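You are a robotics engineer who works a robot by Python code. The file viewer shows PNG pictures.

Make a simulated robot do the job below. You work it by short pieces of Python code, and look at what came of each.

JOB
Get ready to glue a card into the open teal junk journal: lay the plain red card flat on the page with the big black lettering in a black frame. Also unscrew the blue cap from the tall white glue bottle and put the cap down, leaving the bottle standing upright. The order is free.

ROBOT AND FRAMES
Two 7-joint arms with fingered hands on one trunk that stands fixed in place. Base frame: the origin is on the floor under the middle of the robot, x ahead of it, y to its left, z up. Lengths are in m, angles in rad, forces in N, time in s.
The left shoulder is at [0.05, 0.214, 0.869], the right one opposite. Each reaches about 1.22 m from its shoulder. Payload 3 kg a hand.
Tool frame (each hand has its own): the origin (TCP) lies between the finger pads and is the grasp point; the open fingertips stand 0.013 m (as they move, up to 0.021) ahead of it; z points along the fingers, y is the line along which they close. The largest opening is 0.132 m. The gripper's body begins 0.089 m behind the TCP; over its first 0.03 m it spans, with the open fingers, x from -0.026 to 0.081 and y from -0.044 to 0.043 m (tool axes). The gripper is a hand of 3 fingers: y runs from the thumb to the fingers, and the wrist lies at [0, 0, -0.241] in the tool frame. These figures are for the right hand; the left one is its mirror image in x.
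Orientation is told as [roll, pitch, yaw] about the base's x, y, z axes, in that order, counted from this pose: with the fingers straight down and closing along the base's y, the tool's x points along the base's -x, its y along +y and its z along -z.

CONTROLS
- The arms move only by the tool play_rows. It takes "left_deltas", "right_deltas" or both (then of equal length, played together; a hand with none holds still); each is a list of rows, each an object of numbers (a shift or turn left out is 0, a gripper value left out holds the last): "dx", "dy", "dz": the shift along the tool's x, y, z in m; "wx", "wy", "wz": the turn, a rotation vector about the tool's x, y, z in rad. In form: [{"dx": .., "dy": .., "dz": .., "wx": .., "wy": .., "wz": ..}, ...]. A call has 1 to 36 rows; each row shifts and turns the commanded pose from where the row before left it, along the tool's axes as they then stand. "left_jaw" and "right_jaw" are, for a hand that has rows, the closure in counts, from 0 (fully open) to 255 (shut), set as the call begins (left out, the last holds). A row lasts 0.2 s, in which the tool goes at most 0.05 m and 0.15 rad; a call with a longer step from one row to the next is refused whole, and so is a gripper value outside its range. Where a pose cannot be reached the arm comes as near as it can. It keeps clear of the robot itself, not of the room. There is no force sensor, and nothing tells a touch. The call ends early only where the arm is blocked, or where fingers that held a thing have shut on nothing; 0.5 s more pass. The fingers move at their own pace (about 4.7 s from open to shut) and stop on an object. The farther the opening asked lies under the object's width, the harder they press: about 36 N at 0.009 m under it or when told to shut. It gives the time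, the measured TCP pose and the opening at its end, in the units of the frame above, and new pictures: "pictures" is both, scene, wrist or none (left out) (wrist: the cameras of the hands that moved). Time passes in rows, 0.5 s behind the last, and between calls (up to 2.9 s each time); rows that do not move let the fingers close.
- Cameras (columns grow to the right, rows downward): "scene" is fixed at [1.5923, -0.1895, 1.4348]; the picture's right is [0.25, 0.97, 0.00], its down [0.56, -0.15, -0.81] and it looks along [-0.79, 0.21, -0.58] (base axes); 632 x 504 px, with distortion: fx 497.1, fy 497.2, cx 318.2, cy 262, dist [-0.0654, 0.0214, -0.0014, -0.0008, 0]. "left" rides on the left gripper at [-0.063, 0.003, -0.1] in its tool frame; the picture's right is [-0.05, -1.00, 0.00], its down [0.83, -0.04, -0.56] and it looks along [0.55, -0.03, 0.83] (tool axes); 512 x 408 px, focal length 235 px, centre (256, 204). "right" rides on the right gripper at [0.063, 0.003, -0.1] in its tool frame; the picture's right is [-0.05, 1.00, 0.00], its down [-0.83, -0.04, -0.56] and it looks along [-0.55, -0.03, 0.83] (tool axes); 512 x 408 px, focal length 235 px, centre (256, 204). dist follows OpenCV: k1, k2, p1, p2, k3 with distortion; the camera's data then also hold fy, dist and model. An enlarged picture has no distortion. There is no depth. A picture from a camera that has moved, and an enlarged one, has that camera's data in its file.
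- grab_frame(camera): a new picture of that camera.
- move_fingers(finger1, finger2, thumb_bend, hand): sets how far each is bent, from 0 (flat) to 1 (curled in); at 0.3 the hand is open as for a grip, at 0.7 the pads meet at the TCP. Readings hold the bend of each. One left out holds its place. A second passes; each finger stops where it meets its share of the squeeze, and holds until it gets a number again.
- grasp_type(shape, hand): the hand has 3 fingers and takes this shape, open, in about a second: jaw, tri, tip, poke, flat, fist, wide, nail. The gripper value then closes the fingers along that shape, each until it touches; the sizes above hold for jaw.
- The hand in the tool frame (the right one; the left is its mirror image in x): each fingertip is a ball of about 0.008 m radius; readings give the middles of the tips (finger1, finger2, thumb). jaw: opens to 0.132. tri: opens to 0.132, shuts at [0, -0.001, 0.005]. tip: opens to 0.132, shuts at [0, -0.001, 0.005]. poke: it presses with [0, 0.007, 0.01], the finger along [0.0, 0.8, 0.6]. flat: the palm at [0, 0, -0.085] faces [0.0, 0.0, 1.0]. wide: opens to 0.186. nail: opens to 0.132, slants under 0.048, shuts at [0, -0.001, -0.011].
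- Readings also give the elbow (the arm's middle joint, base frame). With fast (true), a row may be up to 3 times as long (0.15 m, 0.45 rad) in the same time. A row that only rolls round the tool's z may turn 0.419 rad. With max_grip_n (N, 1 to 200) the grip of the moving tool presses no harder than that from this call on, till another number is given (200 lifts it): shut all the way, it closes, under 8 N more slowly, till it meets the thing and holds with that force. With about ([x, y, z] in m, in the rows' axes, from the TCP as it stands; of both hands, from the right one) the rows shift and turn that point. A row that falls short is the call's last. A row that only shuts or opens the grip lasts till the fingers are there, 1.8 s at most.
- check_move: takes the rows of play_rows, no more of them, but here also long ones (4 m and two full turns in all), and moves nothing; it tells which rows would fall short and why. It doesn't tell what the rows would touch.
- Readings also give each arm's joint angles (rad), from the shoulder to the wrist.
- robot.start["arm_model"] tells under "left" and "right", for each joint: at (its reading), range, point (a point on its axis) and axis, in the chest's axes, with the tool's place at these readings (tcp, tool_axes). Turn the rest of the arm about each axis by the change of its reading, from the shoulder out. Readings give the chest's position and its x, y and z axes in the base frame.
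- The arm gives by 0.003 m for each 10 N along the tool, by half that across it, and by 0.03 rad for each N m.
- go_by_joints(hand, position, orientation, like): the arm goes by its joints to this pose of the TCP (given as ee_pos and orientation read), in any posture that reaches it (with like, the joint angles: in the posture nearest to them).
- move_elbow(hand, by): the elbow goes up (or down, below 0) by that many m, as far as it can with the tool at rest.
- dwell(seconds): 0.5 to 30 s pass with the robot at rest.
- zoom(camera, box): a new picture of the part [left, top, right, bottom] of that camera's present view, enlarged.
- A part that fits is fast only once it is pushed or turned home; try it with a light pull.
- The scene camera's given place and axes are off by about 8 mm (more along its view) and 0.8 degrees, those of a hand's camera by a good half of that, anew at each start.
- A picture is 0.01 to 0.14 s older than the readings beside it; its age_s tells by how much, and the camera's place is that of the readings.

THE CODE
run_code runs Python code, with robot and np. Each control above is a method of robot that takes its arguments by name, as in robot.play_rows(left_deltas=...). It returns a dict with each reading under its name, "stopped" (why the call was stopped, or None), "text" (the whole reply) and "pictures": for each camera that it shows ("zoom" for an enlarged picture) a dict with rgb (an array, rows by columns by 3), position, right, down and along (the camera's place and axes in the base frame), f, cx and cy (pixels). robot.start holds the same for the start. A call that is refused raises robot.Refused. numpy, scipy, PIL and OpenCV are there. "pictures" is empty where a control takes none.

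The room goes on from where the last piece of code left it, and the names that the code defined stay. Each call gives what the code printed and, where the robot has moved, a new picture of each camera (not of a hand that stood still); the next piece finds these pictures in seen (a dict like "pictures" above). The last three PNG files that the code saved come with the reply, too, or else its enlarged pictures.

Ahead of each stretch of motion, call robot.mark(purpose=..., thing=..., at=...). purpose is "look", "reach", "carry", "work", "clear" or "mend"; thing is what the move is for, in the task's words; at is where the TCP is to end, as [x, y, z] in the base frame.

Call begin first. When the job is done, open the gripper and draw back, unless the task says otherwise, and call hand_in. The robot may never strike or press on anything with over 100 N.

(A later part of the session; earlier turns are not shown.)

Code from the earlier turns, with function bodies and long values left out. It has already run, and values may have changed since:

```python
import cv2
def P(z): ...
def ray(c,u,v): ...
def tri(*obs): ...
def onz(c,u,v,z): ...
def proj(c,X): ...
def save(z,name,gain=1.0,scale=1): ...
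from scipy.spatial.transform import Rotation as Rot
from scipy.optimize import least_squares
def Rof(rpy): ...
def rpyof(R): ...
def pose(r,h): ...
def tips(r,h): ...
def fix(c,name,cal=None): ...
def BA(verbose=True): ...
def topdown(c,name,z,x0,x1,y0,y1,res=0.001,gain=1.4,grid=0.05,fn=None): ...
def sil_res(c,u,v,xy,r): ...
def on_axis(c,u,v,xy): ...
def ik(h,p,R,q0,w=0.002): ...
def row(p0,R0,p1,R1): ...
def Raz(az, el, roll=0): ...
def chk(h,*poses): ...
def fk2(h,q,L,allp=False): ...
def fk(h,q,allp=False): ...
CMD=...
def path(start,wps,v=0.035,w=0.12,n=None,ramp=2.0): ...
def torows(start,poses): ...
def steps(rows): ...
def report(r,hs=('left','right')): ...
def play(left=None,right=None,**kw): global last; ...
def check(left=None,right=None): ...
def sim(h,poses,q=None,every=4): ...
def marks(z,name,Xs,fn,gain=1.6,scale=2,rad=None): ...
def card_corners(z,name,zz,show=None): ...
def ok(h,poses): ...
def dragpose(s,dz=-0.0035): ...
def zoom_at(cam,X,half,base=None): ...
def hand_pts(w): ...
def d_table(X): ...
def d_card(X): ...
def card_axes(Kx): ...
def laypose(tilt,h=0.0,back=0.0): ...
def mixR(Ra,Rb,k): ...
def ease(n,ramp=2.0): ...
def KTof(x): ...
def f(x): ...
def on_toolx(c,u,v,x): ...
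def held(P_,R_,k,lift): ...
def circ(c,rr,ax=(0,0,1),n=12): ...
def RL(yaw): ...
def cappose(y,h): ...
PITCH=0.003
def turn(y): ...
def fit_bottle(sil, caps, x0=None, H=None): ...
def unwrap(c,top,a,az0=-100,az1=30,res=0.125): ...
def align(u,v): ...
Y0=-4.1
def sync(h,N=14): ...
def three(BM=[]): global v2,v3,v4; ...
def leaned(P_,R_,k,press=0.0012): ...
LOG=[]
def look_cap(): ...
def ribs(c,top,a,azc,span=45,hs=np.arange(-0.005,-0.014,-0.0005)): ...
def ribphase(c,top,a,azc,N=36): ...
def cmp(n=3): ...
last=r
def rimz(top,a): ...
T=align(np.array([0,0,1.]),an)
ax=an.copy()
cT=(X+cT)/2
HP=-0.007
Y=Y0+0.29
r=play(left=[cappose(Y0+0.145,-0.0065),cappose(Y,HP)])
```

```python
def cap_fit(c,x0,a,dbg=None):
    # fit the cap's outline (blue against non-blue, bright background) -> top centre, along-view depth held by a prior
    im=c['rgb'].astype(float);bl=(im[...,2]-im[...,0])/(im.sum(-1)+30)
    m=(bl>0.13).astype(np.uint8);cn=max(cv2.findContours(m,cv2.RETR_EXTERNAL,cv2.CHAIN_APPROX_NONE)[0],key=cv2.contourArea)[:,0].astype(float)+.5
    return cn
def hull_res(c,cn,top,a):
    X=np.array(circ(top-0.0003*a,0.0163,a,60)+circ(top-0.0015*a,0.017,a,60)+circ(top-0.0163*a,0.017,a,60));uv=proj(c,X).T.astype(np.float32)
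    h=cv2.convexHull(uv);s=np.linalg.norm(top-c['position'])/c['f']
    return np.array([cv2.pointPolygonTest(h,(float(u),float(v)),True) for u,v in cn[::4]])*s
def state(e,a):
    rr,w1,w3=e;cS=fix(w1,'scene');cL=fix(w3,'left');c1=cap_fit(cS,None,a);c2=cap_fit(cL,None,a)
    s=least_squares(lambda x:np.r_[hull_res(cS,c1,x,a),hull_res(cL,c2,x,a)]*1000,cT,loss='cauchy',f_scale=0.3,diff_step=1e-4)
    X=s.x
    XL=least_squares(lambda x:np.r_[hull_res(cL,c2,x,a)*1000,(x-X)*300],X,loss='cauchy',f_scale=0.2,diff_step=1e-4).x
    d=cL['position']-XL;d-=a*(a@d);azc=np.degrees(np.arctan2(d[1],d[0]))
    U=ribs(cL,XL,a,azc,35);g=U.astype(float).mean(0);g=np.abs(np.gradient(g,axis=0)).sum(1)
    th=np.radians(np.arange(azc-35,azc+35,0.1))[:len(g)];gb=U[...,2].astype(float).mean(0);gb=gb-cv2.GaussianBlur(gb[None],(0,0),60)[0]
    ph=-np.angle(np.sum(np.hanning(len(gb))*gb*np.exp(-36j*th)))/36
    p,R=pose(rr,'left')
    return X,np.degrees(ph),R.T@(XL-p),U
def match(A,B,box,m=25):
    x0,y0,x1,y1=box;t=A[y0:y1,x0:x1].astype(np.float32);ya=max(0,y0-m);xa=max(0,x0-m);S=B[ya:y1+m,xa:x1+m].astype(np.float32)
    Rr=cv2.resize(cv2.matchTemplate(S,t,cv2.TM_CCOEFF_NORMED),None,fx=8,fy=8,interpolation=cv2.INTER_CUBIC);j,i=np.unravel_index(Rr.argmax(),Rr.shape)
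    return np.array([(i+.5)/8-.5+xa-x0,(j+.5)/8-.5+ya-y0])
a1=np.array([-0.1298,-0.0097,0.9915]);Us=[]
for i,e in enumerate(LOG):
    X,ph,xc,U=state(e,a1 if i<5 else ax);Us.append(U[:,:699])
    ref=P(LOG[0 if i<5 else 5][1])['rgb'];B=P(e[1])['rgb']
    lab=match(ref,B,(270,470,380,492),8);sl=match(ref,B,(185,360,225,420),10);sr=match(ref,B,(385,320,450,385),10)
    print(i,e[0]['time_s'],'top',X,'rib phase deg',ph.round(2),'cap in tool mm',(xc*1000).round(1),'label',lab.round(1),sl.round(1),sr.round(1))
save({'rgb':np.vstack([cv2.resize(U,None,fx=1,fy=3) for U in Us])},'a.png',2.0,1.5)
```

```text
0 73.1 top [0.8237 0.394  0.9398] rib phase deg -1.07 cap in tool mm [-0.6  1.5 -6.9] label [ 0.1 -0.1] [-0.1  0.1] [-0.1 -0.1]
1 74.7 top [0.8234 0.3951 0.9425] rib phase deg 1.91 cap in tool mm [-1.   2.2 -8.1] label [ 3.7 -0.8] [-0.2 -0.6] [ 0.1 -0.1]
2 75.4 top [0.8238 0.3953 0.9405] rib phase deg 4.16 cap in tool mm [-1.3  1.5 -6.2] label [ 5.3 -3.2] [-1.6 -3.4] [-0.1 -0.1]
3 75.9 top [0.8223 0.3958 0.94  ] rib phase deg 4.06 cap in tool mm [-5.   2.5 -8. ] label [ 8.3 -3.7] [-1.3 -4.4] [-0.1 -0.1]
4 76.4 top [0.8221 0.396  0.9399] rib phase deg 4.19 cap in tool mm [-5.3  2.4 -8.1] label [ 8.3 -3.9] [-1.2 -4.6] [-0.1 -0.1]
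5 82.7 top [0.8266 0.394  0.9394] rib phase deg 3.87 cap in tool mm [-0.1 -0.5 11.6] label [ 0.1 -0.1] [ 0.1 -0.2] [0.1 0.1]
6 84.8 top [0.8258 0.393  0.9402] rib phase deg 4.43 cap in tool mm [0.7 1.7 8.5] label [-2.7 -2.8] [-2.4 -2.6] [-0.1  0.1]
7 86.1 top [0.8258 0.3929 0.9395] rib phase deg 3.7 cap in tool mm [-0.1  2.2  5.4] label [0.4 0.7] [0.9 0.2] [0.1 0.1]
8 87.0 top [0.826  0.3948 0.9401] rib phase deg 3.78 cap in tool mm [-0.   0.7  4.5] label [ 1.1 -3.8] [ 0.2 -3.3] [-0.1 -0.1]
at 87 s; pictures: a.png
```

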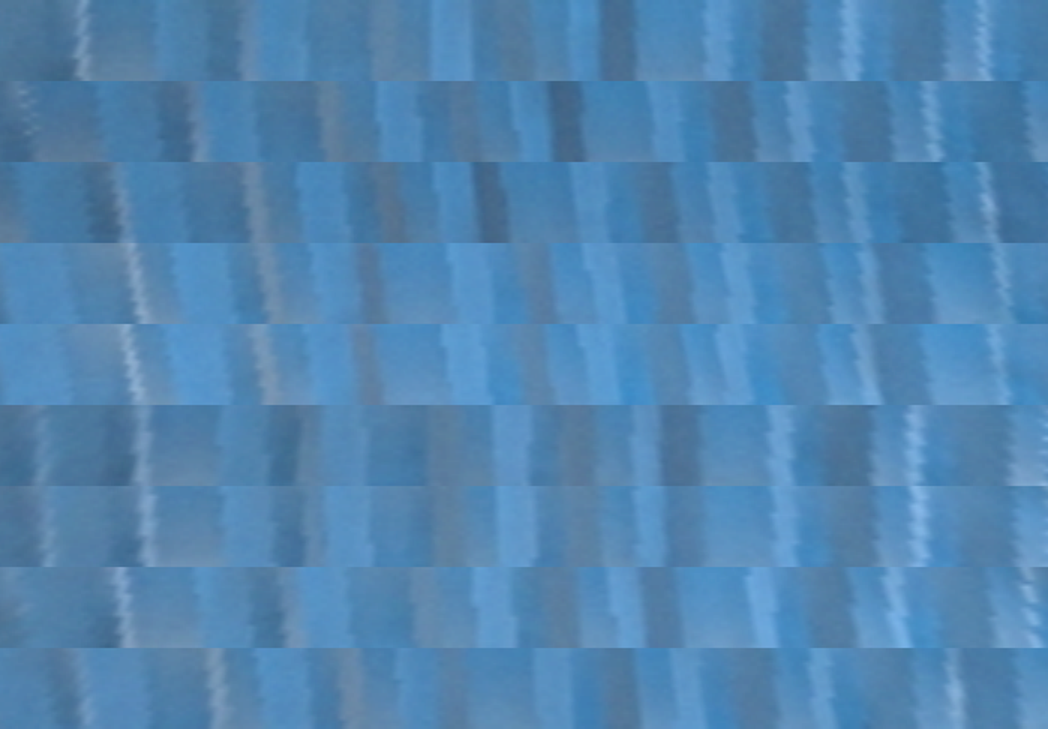

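```python
robot.mark(purpose='mend',thing='blue cap',at=[float(x) for x in cappose(Y0,0.012)[0]])
ps=[cappose(Y,0.002),cappose(Y,0.012),cappose(Y-0.1,0.017),cappose(Y-0.22,0.017),cappose(Y0,0.0165)]
r=play(left=ps,left_jaw=217);report(r,['right'])
print('TCP over cap top',(pose(r,'left')[0]-cT)@ax)
look_cap();print(state(LOG[-1],ax)[:3],cT)
```

```text
t 88.4 stopped stopped in row 5 (left hand): the held thing left the tool; the commanded pose is now the measured one
left pos [0.8232 0.3947 0.9568] err mm [-0.3  0.6  1. ] rot err [-0.002 -0.002  0.002] w 0.018 bend [0.64, 0.64, 0.65]
  tips [[-0.0119, 0.0173, 0.0047], [0.012, 0.0181, 0.0057], [-0.0006, -0.0195, 0.0034]] q [0.094, 0.368, 0.079, 0.07, -0.093, 0.529, -2.78] elbow [0.5356, 0.3158, 1.2505]
time_s: 88.4
left_ee_pos: [0.8232, 0.3947, 0.9568]
left_orientation: [-0.162, 0.04, 2.182]
left_gripper_width: 0.018
left_shape: jaw
left_bend: [0.64, 0.64, 0.65]
left_fingertips: [[-0.0119, 0.0173, 0.0047], [0.012, 0.0181, 0.0057], [-0.0006, -0.0195, 0.0034]]
left_joint angles: [0.094, 0.368, 0.079, 0.07, -0.093, 0.529, -2.78]
left_elbow: [0.5356, 0.3158, 1.2505]
right_ee_pos: [0.875, 0.4296, 0.8574]
right_orientation: [-2.201, -1.517, 2.844]
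right_gripper_width: 0.0144
right_shape: jaw
right_bend: [0.73, 0.74, 0.66]
right_fingertips: [[0.0119, 0.0019, 0.0012], [-0.0121, 0.0021, 0.0001], [-0.0002, -0.0089, -0.0008]]
right_joint angles: [-0.278, 0.578, -0.267, 0.08, 0.316, -0.176, -1.977]
right_elbow: [0.4852, 0.0892, 0.9452]
left joints allow a turn about the tool's z of: [0.175, -5.934]
chest position: [-0.0002, -0.0007, 0.9543]
chest axes: [[1.0, 0.0, 0.0], [0.0, 1.0, 0.0], [0.0, 0.0, 1.0]]
stopped in row 5 (left hand): the held thing left the tool; the commanded pose is now the measured one
t 88.4 stopped stopped in row 5 (left hand): the held thing left the tool; the commanded pose is now the measured one
right pos [0.875  0.4296 0.8574] err mm [-0.7 -0.5 -1.6] rot err [-0.002 -0.001 -0.002] w 0.0144 bend [0.73, 0.74, 0.66]
  tips [[0.0119, 0.0019, 0.0012], [-0.0121, 0.0021, 0.0001], [-0.0002, -0.0089, -0.0008]] q [-0.278, 0.578, -0.267, 0.08, 0.316, -0.176, -1.977] elbow [0.4852, 0.0892, 0.9452]
TCP over cap top 0.017498039894286974
(array([0.8257, 0.3925, 0.9402]), np.float64(3.815550811617519), array([0.0023, 0.0021, 0.0161])) [0.8246 0.3938 0.9392]
at 88 s; pictures: scene, left, b.png, c.png
```

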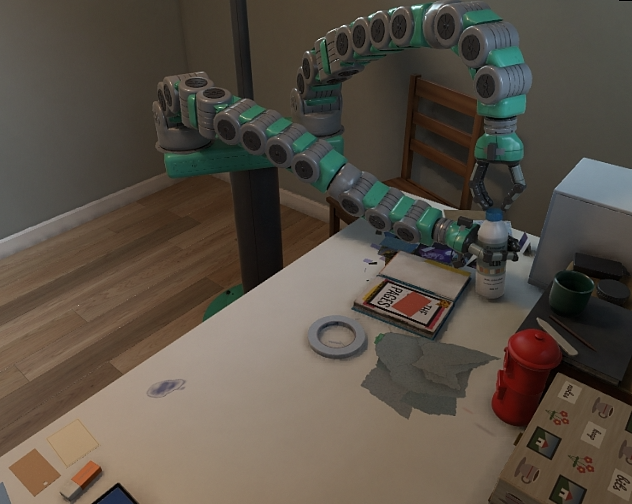

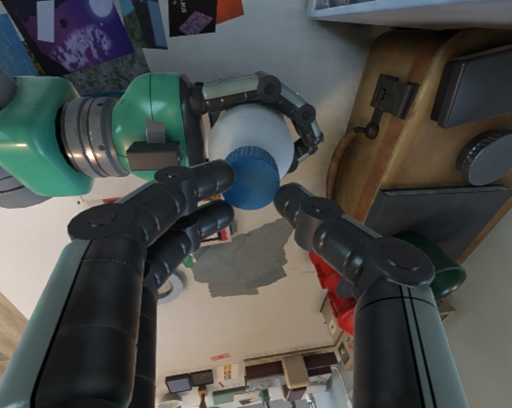

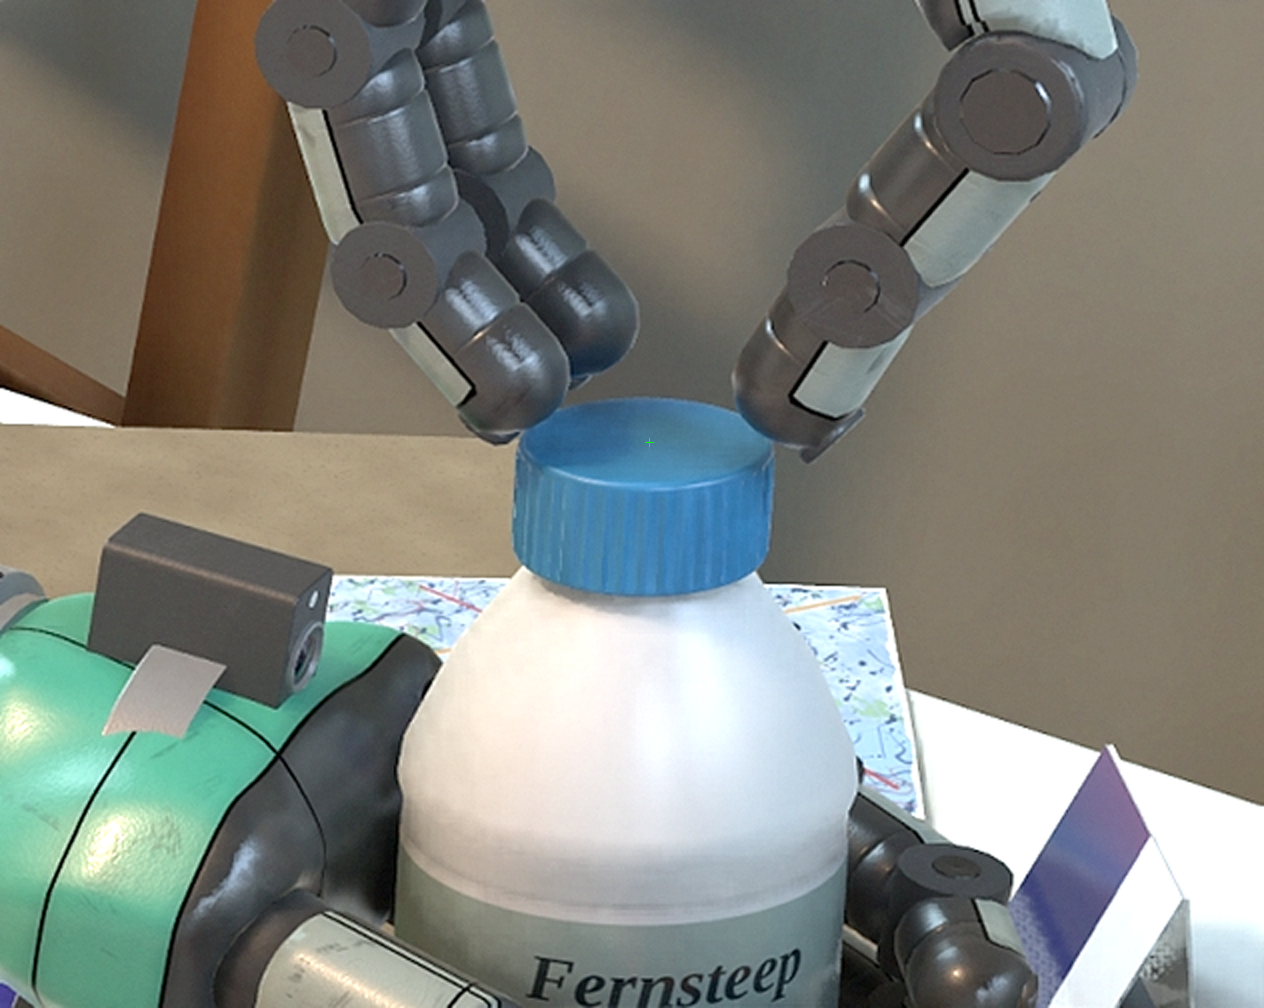

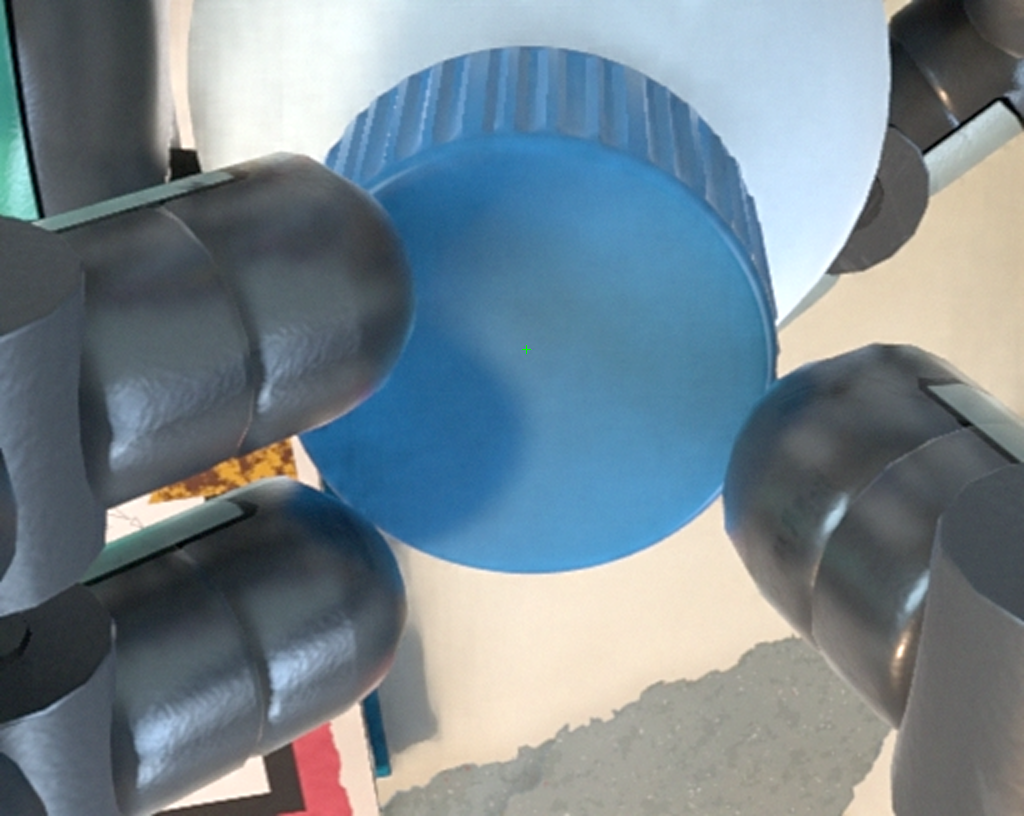

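```python
CMD.update({h:sync(h,10) for h in ('left','right')})
off=np.array([0.0,0.0016,0]);pc,Rc=CMD['left'];cc_=pc+Rc@np.array([0,0.0019,0]);cT=cc_-((cc_-cT)@ax)*ax;print(cT)
robot.mark(purpose='work',thing='blue cap',at=[float(x) for x in cappose(Y0,0.008)[0]])
def info(r):
    p,R=pose(r,'left');e=p-CMD['left'][0];w=Rot.from_matrix(R@CMD['left'][1].T).as_rotvec()
    print('TCP over cap',((p-cT)@ax).round(4),'axial N',(e@ax/0.0003).round(0),'err tool',(R.T@e*1000).round(1),'twist Nm',(-w@ax/0.03).round(2),'tilt',(R.T@w).round(3))
r=play(left=[cappose(Y0,h) for h in (0.014,0.011,0.007,0.002,-0.003,-0.007)]);report(r,['right']);info(r)
look_cap();print(state(LOG[-1],ax)[:3])
```

```text
left shift [-0.0005 -0.0001  0.0009 -0.0007 -0.0013  0.0005] rms 0.00026858130050110956 tips 0.0006882109451339128
right shift [-0.0004 -0.0003 -0.     -0.0012 -0.0012 -0.0005] rms 0.00027252302286364917 tips 0.00030504873383170367
[0.8242 0.394  0.9392]
t 90.2 stopped stopped in row 6 (left hand): the arm was blocked; the commanded pose is now the measured one
left pos [0.8249 0.3944 0.9505] err mm [-1.6 -1.  18. ] rot err [-0.007  0.003 -0.   ] w 0.0179 bend [0.61, 0.61, 0.63]
  tips [[-0.0117, 0.0221, 0.0083], [0.0118, 0.021, 0.0074], [-0.0006, -0.0195, 0.0034]] q [0.099, 0.374, 0.077, 0.066, -0.082, 0.531, -2.782] elbow [0.5395, 0.3161, 1.2465]
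time_s: 90.2
left_ee_pos: [0.8249, 0.3944, 0.9505]
left_orientation: [-0.155, 0.041, 2.18]
left_gripper_width: 0.0179
left_shape: jaw
left_bend: [0.61, 0.61, 0.63]
left_fingertips: [[-0.0117, 0.0221, 0.0083], [0.0118, 0.021, 0.0074], [-0.0006, -0.0195, 0.0034]]
left_joint angles: [0.099, 0.374, 0.077, 0.066, -0.082, 0.531, -2.782]
left_elbow: [0.5395, 0.3161, 1.2465]
right_ee_pos: [0.8789, 0.4295, 0.8583]
right_orientation: [-2.29, -1.52, 2.932]
right_gripper_width: 0.0143
right_shape: jaw
right_bend: [0.73, 0.74, 0.66]
right_fingertips: [[0.0119, 0.0019, 0.0012], [-0.0121, 0.0021, 0.0001], [-0.0002, -0.0089, -0.0008]]
right_joint angles: [-0.284, 0.583, -0.26, 0.072, 0.316, -0.169, -1.979]
right_elbow: [0.4915, 0.0916, 0.9411]
left joints allow a turn about the tool's z of: [0.175, -5.934]
chest position: [-0.0002, -0.0007, 0.9543]
chest axes: [[1.0, -0.0002, 0.0], [0.0002, 1.0, 0.0], [0.0, 0.0, 1.0]]
stopped in row 6 (left hand): the arm was blocked; the commanded pose is now the measured one
t 90.2 stopped stopped in row 6 (left hand): the arm was blocked; the commanded pose is now the measured one
right pos [0.8789 0.4295 0.8583] err mm [ 3.7 -0.3 -0.7] rot err [ 0.005  0.002 -0.002] w 0.0143 bend [0.73, 0.74, 0.66]
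  tips [[0.0119, 0.0019, 0.0012], [-0.0121, 0.0021, 0.0001], [-0.0002, -0.0089, -0.0008]] q [-0.284, 0.583, -0.26, 0.072, 0.316, -0.169, -1.979] elbow [0.4915, 0.0916, 0.9411]
TCP over cap 0.011 axial N 60.0 err tool [  0.6  -0.9 -18. ] twist Nm -0.01 tilt [-0.007  0.004 -0.   ]
(array([0.8276, 0.3933, 0.9395]), np.float64(3.7264456114877462), array([ 0.0007, -0.    ,  0.0086]))
at 90 s; pictures: scene, right, left, b.png, c.png
```

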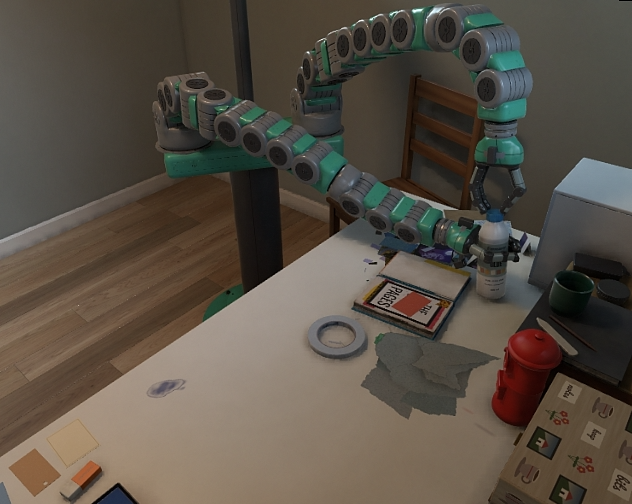

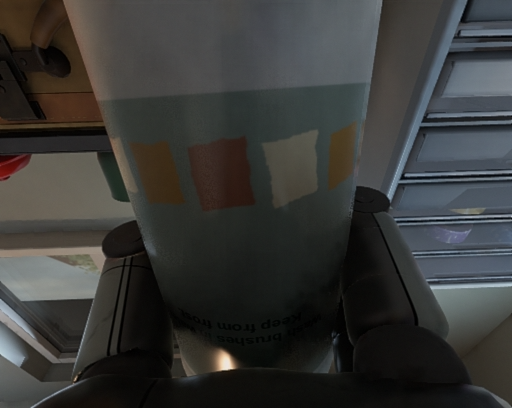

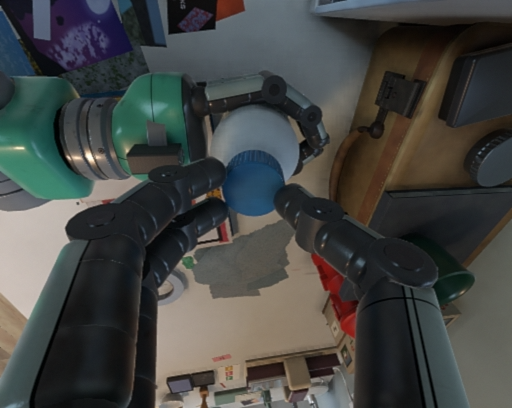

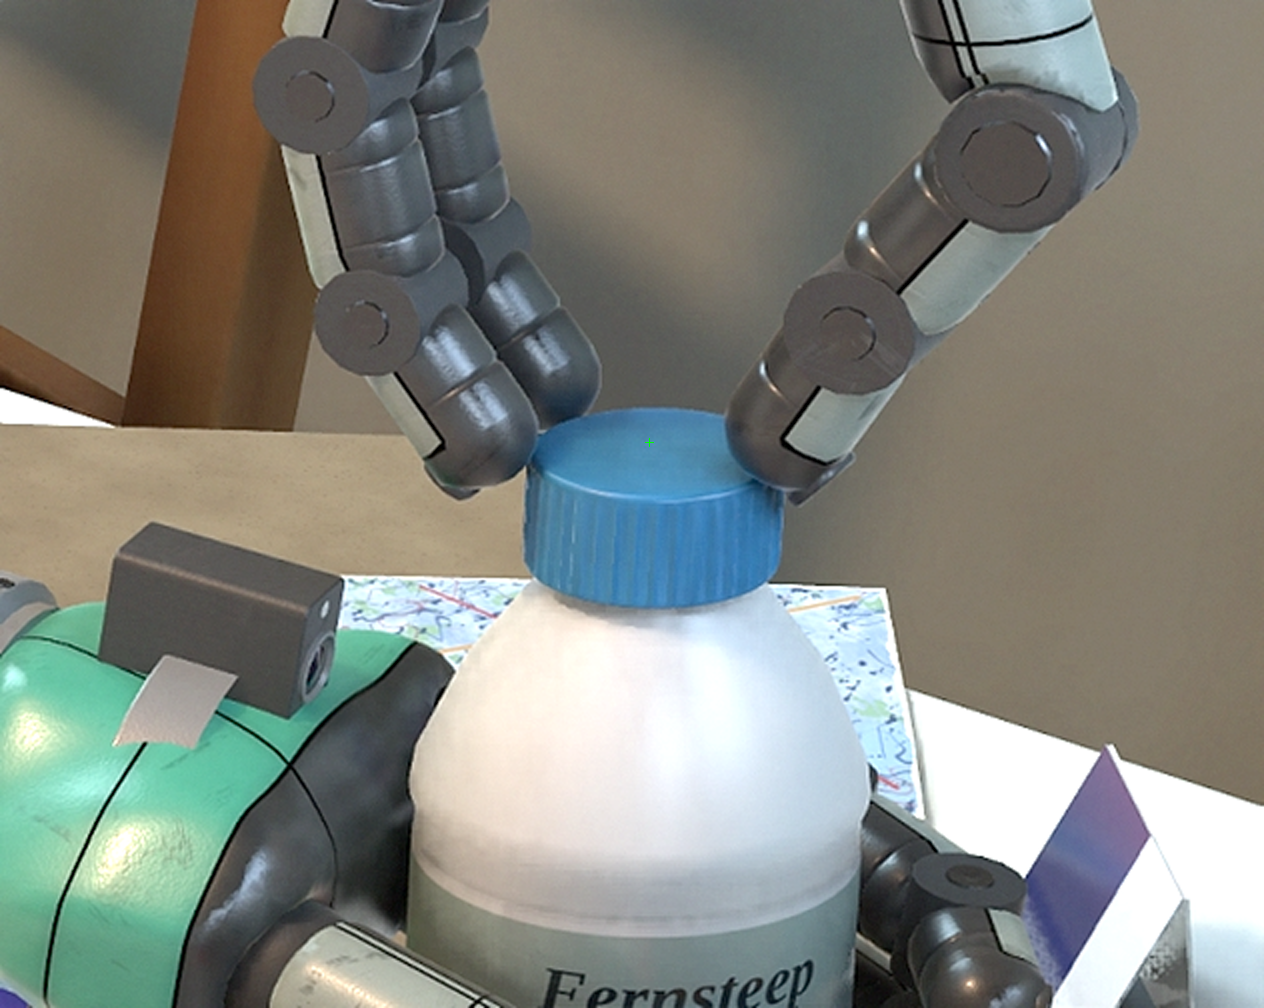

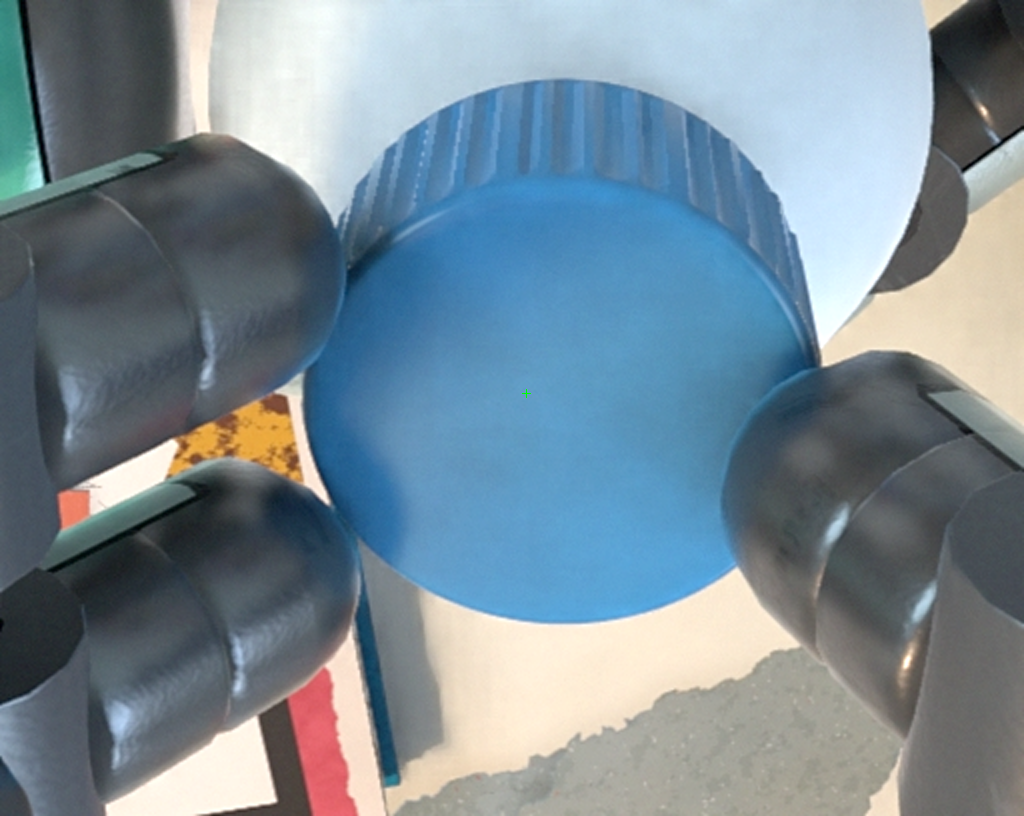

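```python
pRhold=CMD['right']
CMD.update({h:sync(h,10) for h in ('left','right')})
off=np.array([-0.001,0.002,0]);HG=-0.0028
pRp=(pRhold[0]+[0.0005,0,-0.002],pRhold[1])
robot.mark(purpose='mend',thing='blue cap',at=[float(x) for x in cappose(Y0,HG)[0]])
pl=[cappose(Y0,h) for h in (0.0125,0.0125,0.011,0.007,0.002,-0.0015,HG)]
r=play(left=pl,right=path(CMD['right'],[pRp],n=7),left_jaw=178);info(r)
look_cap();print(state(LOG[-1],ax)[:3])
```

```text
left shift [-0.0013 -0.0019  0.0175 -0.0066  0.0002 -0.0008] rms 0.00025194278737861544 tips 0.0006845109598250324
right shift [ 0.0028  0.0006 -0.001   0.004   0.0045 -0.0008] rms 0.0002668655109907775 tips 0.0002420308677481483
t 92.0 stopped None
left pos [0.8259 0.3934 0.9372] err mm [-0.9 -1.1  0.4] rot err [ 0.003 -0.003  0.   ] w 0.0397 bend [0.58, 0.58, 0.58]
  tips [[-0.0121, 0.0274, 0.0056], [0.0114, 0.0279, 0.0048], [0.0006, -0.0289, 0.0036]] q [0.101, 0.372, 0.075, 0.082, -0.091, 0.51, -2.775] elbow [0.5402, 0.3153, 1.2439]
right pos [0.8755 0.4305 0.8564] err mm [-0.2  0.7 -0.6] rot err [0.    0.008 0.002] w 0.0143 bend [0.73, 0.74, 0.66]
  tips [[0.0119, 0.0019, 0.0012], [-0.0121, 0.0021, 0.0001], [-0.0002, -0.0089, -0.0008]] q [-0.283, 0.578, -0.262, 0.079, 0.318, -0.173, -1.976] elbow [0.4905, 0.0898, 0.9471]
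TCP over cap -0.0022 axial N 2.0 err tool [ 0.4  1.3 -0.6] twist Nm 0.01 tilt [ 0.004 -0.     0.   ]
(array([0.8258, 0.3938, 0.9393]), np.float64(4.04983594508137), array([-0.001 , -0.0005, -0.003 ]))
at 92 s; pictures: scene, right, left, b.png, c.png
```

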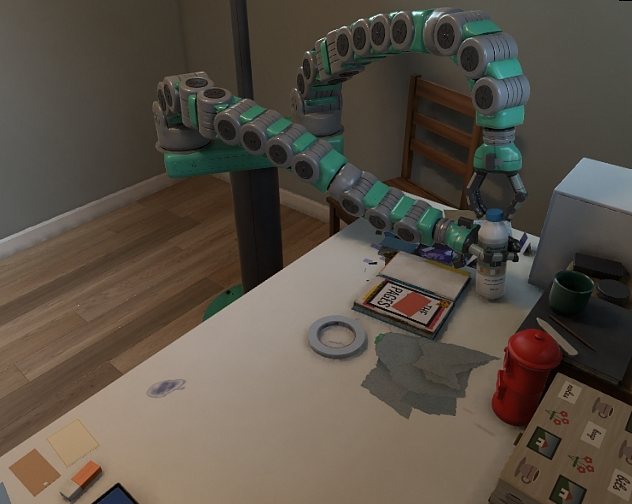

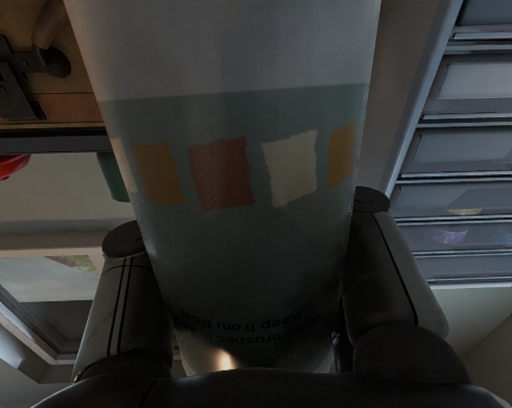

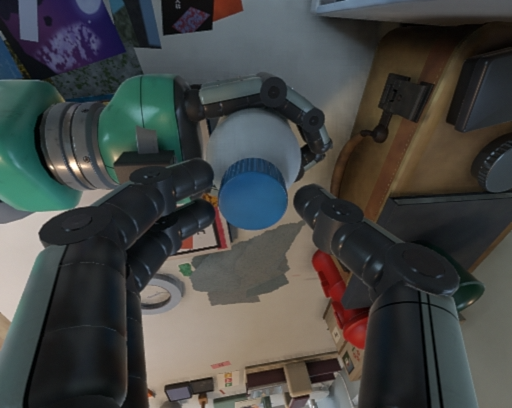

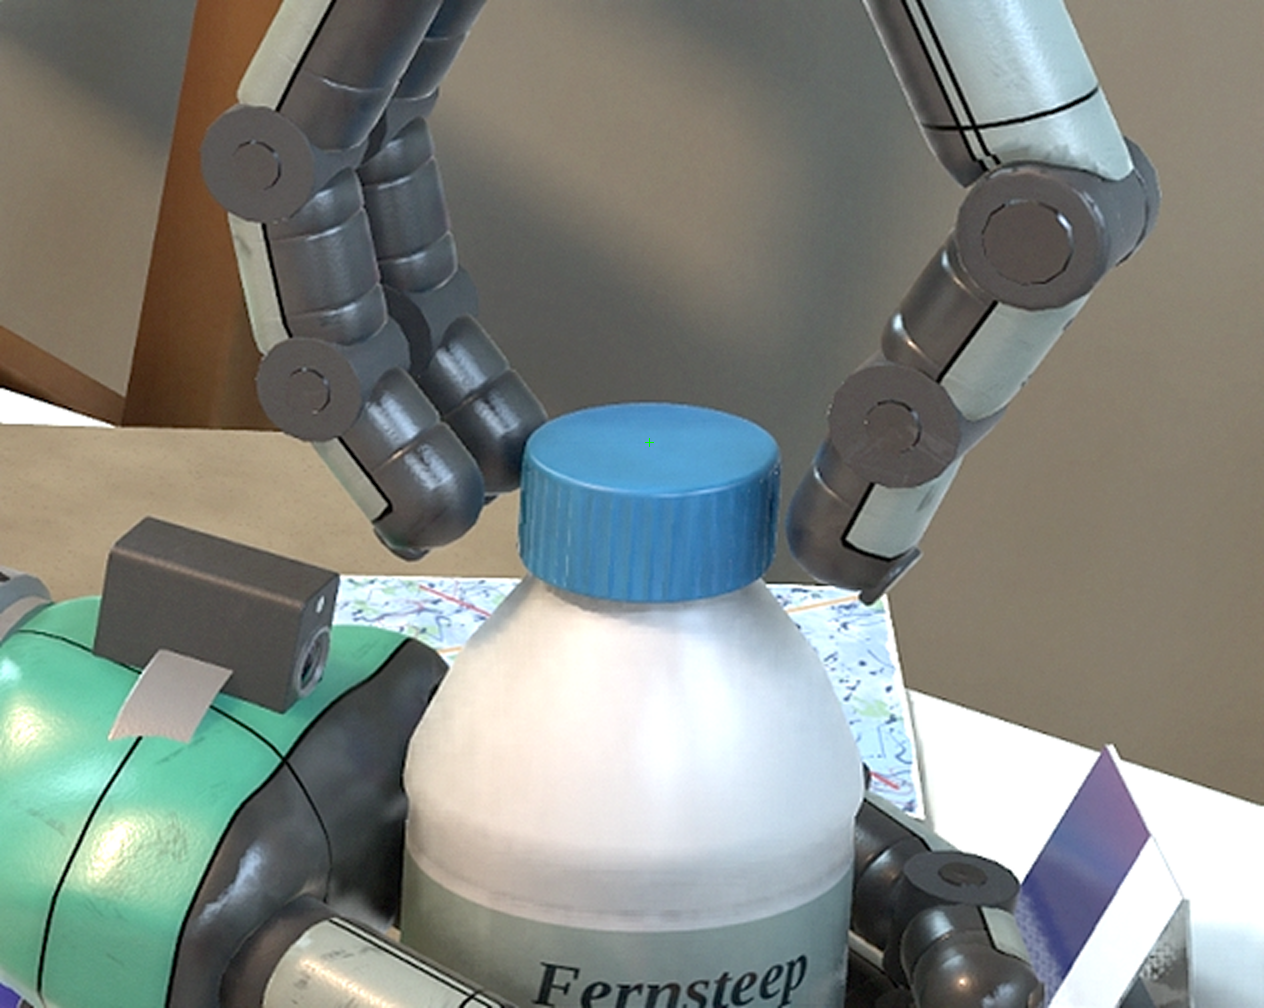

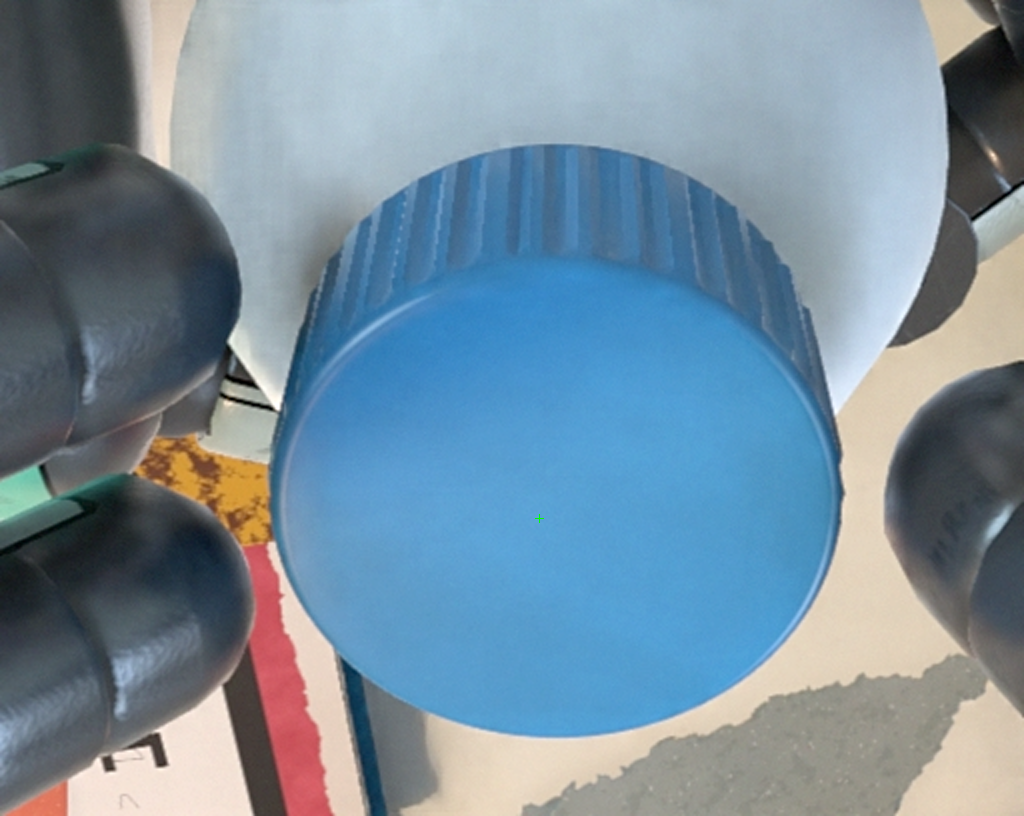

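```python
import inspect
print(CMD)
print(cT,ax,off,HG,Y0,PITCH)
from PIL import Image
for c in ('scene','left','right'):
    r=robot.grab_frame(camera=c)
    Image.fromarray(r['pictures'][c]['rgb']).save(f'/tmp/{c}.png')
print(r['text'])
```

```text
{'left': (array([0.8268, 0.3945, 0.9368]), array([[ 0.5719, -0.8059,  0.153 ],
       [-0.8194, -0.5698,  0.0618],
       [ 0.0374, -0.1608, -0.9863]])), 'right': (array([0.8757, 0.4298, 0.857 ]), array([[ 0.0513, -0.5995,  0.7988],
       [-0.0154,  0.7992,  0.6008],
       [-0.9986, -0.0431,  0.0317]]))}
[0.8242 0.394  0.9392] [-0.153  -0.0618  0.9863] [-0.001  0.002  0.   ] -0.0028 -4.1 0.003
taken
at 92 s; pictures: scene.png, left.png, right.png
```

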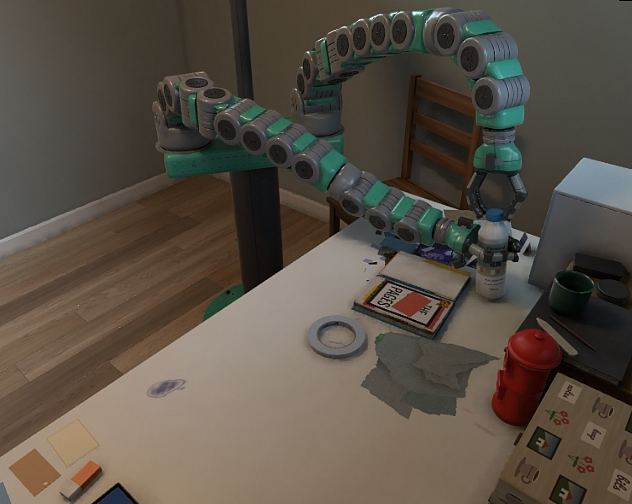

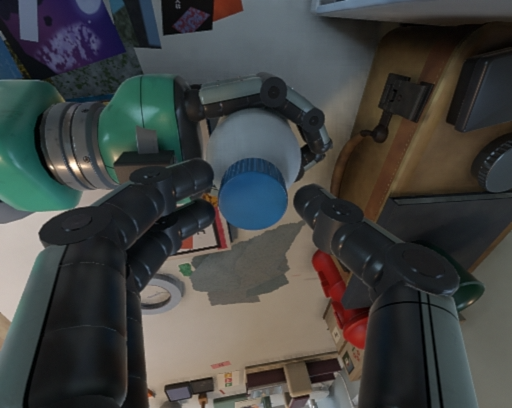

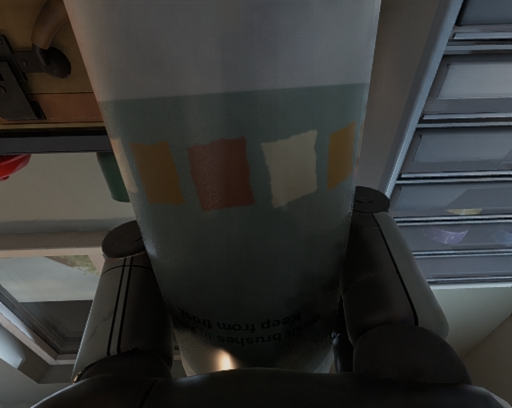

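```python
print(last['text'])
for rr,w1,w3 in LOG:
    p,R=pose(rr,'left');y=Rot.from_matrix(T.T@R@Rof([0,0,0]).T).as_rotvec()
    print(rr['time_s'],'yaw',y.round(3),'h',((p-cT)@ax).round(4),'w',rr['left_gripper_width'],rr['left_bend'],rr['left_fingertips'])
print(robot.start['text'][:3000])
```

```text
time_s: 92.0
left_ee_pos: [0.8259, 0.3934, 0.9372]
left_orientation: [-0.166, 0.037, 2.18]
left_gripper_width: 0.0397
left_shape: jaw
left_bend: [0.58, 0.58, 0.58]
left_fingertips: [[-0.0121, 0.0274, 0.0056], [0.0114, 0.0279, 0.0048], [0.0006, -0.0289, 0.0036]]
left_joint angles: [0.101, 0.372, 0.075, 0.082, -0.091, 0.51, -2.775]
left_elbow: [0.5402, 0.3153, 1.2439]
right_ee_pos: [0.8755, 0.4305, 0.8564]
right_orientation: [-2.157, -1.525, 2.803]
right_gripper_width: 0.0143
right_shape: jaw
right_bend: [0.73, 0.74, 0.66]
right_fingertips: [[0.0119, 0.0019, 0.0012], [-0.0121, 0.0021, 0.0001], [-0.0002, -0.0089, -0.0008]]
right_joint angles: [-0.283, 0.578, -0.262, 0.079, 0.318, -0.173, -1.976]
right_elbow: [0.4905, 0.0898, 0.9471]
left joints allow a turn about the tool's z of: [0.175, -5.934]
right joints allow a turn about the tool's z of: [5.236, -1.92]
chest position: [-0.0002, -0.0007, 0.9543]
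chest axes: [[1.0, 0.0, 0.0], [0.0, 1.0, 0.0], [0.0, 0.0, 1.0]]
73.1 yaw [-0.008  0.072  2.183] h -0.0055 w 0.0259 [0.62, 0.64, 0.63] [[-0.0114, 0.0227, 0.0049], [0.0125, 0.0184, 0.0057], [0.0003, -0.0193, 0.0044]]
74.7 yaw [0.006 0.075 2.308] h -0.0044 w 0.0255 [0.62, 0.64, 0.63] [[-0.0114, 0.0227, 0.0049], [0.0125, 0.0184, 0.0057], [0.0004, -0.0207, 0.0025]]
75.4 yaw [0.005 0.077 2.441] h -0.004 w 0.0255 [0.62, 0.64, 0.63] [[-0.0114, 0.0227, 0.0049], [0.0125, 0.0184, 0.0057], [0.0004, -0.0207, 0.0025]]
75.9 yaw [0.013 0.081 2.584] h -0.0053 w 0.0245 [0.62, 0.65, 0.63] [[-0.0114, 0.0227, 0.0049], [0.0119, 0.0166, 0.004], [0.0004, -0.0207, 0.0025]]
76.4 yaw [0.013 0.081 2.584] h -0.0055 w 0.0245 [0.62, 0.66, 0.63] [[-0.0114, 0.0227, 0.0049], [0.012, 0.016, 0.0047], [0.0004, -0.0207, 0.0025]]
82.7 yaw [-0.002  0.005  2.181] h 0.0127 w 0.0166 [0.67, 0.67, 0.65] [[-0.012, 0.0137, 0.0043], [0.0126, 0.0137, 0.0042], [0.0002, -0.0162, 0.0035]]
84.8 yaw [-0.001 -0.     2.184] h 0.0106 w 0.0241 [0.63, 0.63, 0.63] [[-0.0124, 0.0201, 0.0051], [0.0118, 0.0202, 0.0051], [0.0004, -0.0199, 0.0037]]
86.1 yaw [-0.005 -0.009  2.181] h 0.0066 w 0.0254 [0.63, 0.63, 0.63] [[-0.0124, 0.0201, 0.0051], [0.0114, 0.0195, 0.0052], [0.0001, -0.0191, 0.0028]]
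87.0 yaw [-0.01  -0.013  2.461] h 0.0054 w 0.0267 [0.6, 0.63, 0.62] [[-0.0118, 0.0241, 0.0063], [0.0116, 0.0195, 0.0048], [-0.0007, -0.0174, 0.0015]]
88.4 yaw [-0.003  0.001  2.185] h 0.0175 w 0.018 [0.64, 0.64, 0.65] [[-0.0119, 0.0173, 0.0047], [0.012, 0.0181, 0.0057], [-0.0006, -0.0195, 0.0034]]
90.2 yaw [-0.     0.009  2.184] h 0.011 w 0.0179 [0.61, 0.61, 0.63] [[-0.0117, 0.0221, 0.0083], [0.0118, 0.021, 0.0074], [-0.0006, -0.0195, 0.0034]]
92.0 yaw [-0.002 -0.005  2.183] h -0.0022 w 0.0397 [0.58, 0.58, 0.58] [[-0.0121, 0.0274, 0.0056], [0.0114, 0.0279, 0.0048], [0.0006, -0.0289, 0.0036]]
time_s: 0.0
left_ee_pos: [0.5525, 0.3036, 1.1311]
left_orientation: [0.0, -0.002, 0.181]
left_gripper_width: 0.1317
left_shape: jaw
left_bend: [0.3, 0.3, 0.3]
left_fingertips: [[-0.0122, 0.0741, 0.005], [0.0123, 0.0739, 0.0043], [-0.0001, -0.0752, 0.0038]]
left_joint angles: [0.108, 0.099, 0.044, 0.295, -0.084, 0.553, 1.611]
left_elbow: [0.3078, 0.2672, 1.4598]
right_ee_pos: [0.6061, -0.1735, 1.0694]
right_orientation: [0.001, 0.0, 0.182]
right_gripper_width: 0.1317
right_shape: jaw
right_bend: [0.3, 0.3, 0.3]
right_fingertips: [[0.0122, 0.0731, 0.0049], [-0.0118, 0.0743, 0.0045], [-0.0002, -0.0748, 0.004]]
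right_joint angles: [-0.274, 0.138, 0.145, 0.291, -0.264, 0.517, -1.59]
right_elbow: [0.3655, -0.2141, 1.4224]
chest position: [-0.0002, -0.0007, 0.9543]
chest axes: [[1.0, 0.0, 0.0], [0.0, 1.0, 0.0], [0.0, 0.0, 1.0]]
at 92 s; pictures: none, as the robot has not moved
```

```python
import linecache
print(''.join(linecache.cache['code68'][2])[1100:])
Us=[]
a2=np.array([-0.085,-0.062,0.994])
for i,e in enumerate(LOG):
    p,R=pose(e[0],'left');a_=-R[:,2]
    X,ph,xt,U=state(e,a_);print(e[0]['time_s'],X,round(ph,2),(xt*1000).round(1),e[0]['right_orientation'],e[0]['right_ee_pos']);Us.append(cv2.resize(U[:,:690],None,fx=1,fy=2))
save({'rgb':np.vstack(Us)},'c.png',2.5,1.5)
save({'rgb':np.vstack([P(w3)['rgb'][55:165,110:420] for rr,w1,w3 in LOG[:5]])},'a.png',2.0,2.5)
save({'rgb':np.hstack([P(w1)['rgb'][180:504,230:420] for rr,w1,w3 in LOG[:5]])},'b.png',1.8,1.8)
```

```text
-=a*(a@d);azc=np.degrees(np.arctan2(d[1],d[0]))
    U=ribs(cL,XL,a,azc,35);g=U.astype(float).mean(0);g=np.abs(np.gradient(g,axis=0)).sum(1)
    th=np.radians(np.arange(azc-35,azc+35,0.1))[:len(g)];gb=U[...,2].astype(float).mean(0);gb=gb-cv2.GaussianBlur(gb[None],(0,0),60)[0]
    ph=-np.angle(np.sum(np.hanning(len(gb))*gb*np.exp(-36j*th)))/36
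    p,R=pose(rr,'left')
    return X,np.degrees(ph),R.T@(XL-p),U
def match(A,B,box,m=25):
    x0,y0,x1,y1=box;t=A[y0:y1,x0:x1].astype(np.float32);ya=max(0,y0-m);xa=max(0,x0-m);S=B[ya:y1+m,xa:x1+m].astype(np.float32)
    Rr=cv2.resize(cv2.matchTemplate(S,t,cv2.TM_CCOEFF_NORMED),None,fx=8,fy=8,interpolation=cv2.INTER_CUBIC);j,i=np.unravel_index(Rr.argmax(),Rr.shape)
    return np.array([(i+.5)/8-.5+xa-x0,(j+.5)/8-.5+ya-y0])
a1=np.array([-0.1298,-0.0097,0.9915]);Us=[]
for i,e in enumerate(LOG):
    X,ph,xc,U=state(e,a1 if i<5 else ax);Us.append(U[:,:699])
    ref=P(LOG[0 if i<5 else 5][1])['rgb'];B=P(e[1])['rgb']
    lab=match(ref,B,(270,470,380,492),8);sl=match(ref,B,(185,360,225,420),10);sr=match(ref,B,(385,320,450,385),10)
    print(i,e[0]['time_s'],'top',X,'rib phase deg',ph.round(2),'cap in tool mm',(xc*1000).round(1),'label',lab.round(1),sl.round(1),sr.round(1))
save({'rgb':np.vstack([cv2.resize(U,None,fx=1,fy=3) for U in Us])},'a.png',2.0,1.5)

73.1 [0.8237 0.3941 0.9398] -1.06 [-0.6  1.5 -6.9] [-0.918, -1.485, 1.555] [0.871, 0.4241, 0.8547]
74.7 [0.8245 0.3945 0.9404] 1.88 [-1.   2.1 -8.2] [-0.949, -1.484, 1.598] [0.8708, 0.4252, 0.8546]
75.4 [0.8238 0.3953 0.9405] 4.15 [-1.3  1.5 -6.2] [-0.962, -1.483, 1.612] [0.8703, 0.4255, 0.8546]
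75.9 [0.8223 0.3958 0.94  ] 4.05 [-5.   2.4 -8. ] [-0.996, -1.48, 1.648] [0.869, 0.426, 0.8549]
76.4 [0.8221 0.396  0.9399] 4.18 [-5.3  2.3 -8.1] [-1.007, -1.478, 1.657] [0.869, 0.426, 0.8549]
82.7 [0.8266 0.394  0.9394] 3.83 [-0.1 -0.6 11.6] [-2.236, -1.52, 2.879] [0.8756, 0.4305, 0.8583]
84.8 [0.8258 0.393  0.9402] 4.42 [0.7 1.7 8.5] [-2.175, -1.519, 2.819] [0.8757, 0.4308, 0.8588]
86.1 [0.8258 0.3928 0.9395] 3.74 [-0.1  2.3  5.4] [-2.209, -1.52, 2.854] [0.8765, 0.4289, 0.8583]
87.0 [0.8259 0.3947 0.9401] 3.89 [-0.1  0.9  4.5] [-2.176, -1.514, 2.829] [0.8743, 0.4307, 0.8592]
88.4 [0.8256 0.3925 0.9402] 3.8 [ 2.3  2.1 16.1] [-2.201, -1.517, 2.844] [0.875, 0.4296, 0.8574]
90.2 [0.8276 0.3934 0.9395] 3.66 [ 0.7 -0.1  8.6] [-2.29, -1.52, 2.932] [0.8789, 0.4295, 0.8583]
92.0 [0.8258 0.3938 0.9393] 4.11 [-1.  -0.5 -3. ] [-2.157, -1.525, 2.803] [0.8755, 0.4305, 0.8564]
at 92 s; pictures: c.png, a.png, b.png
```

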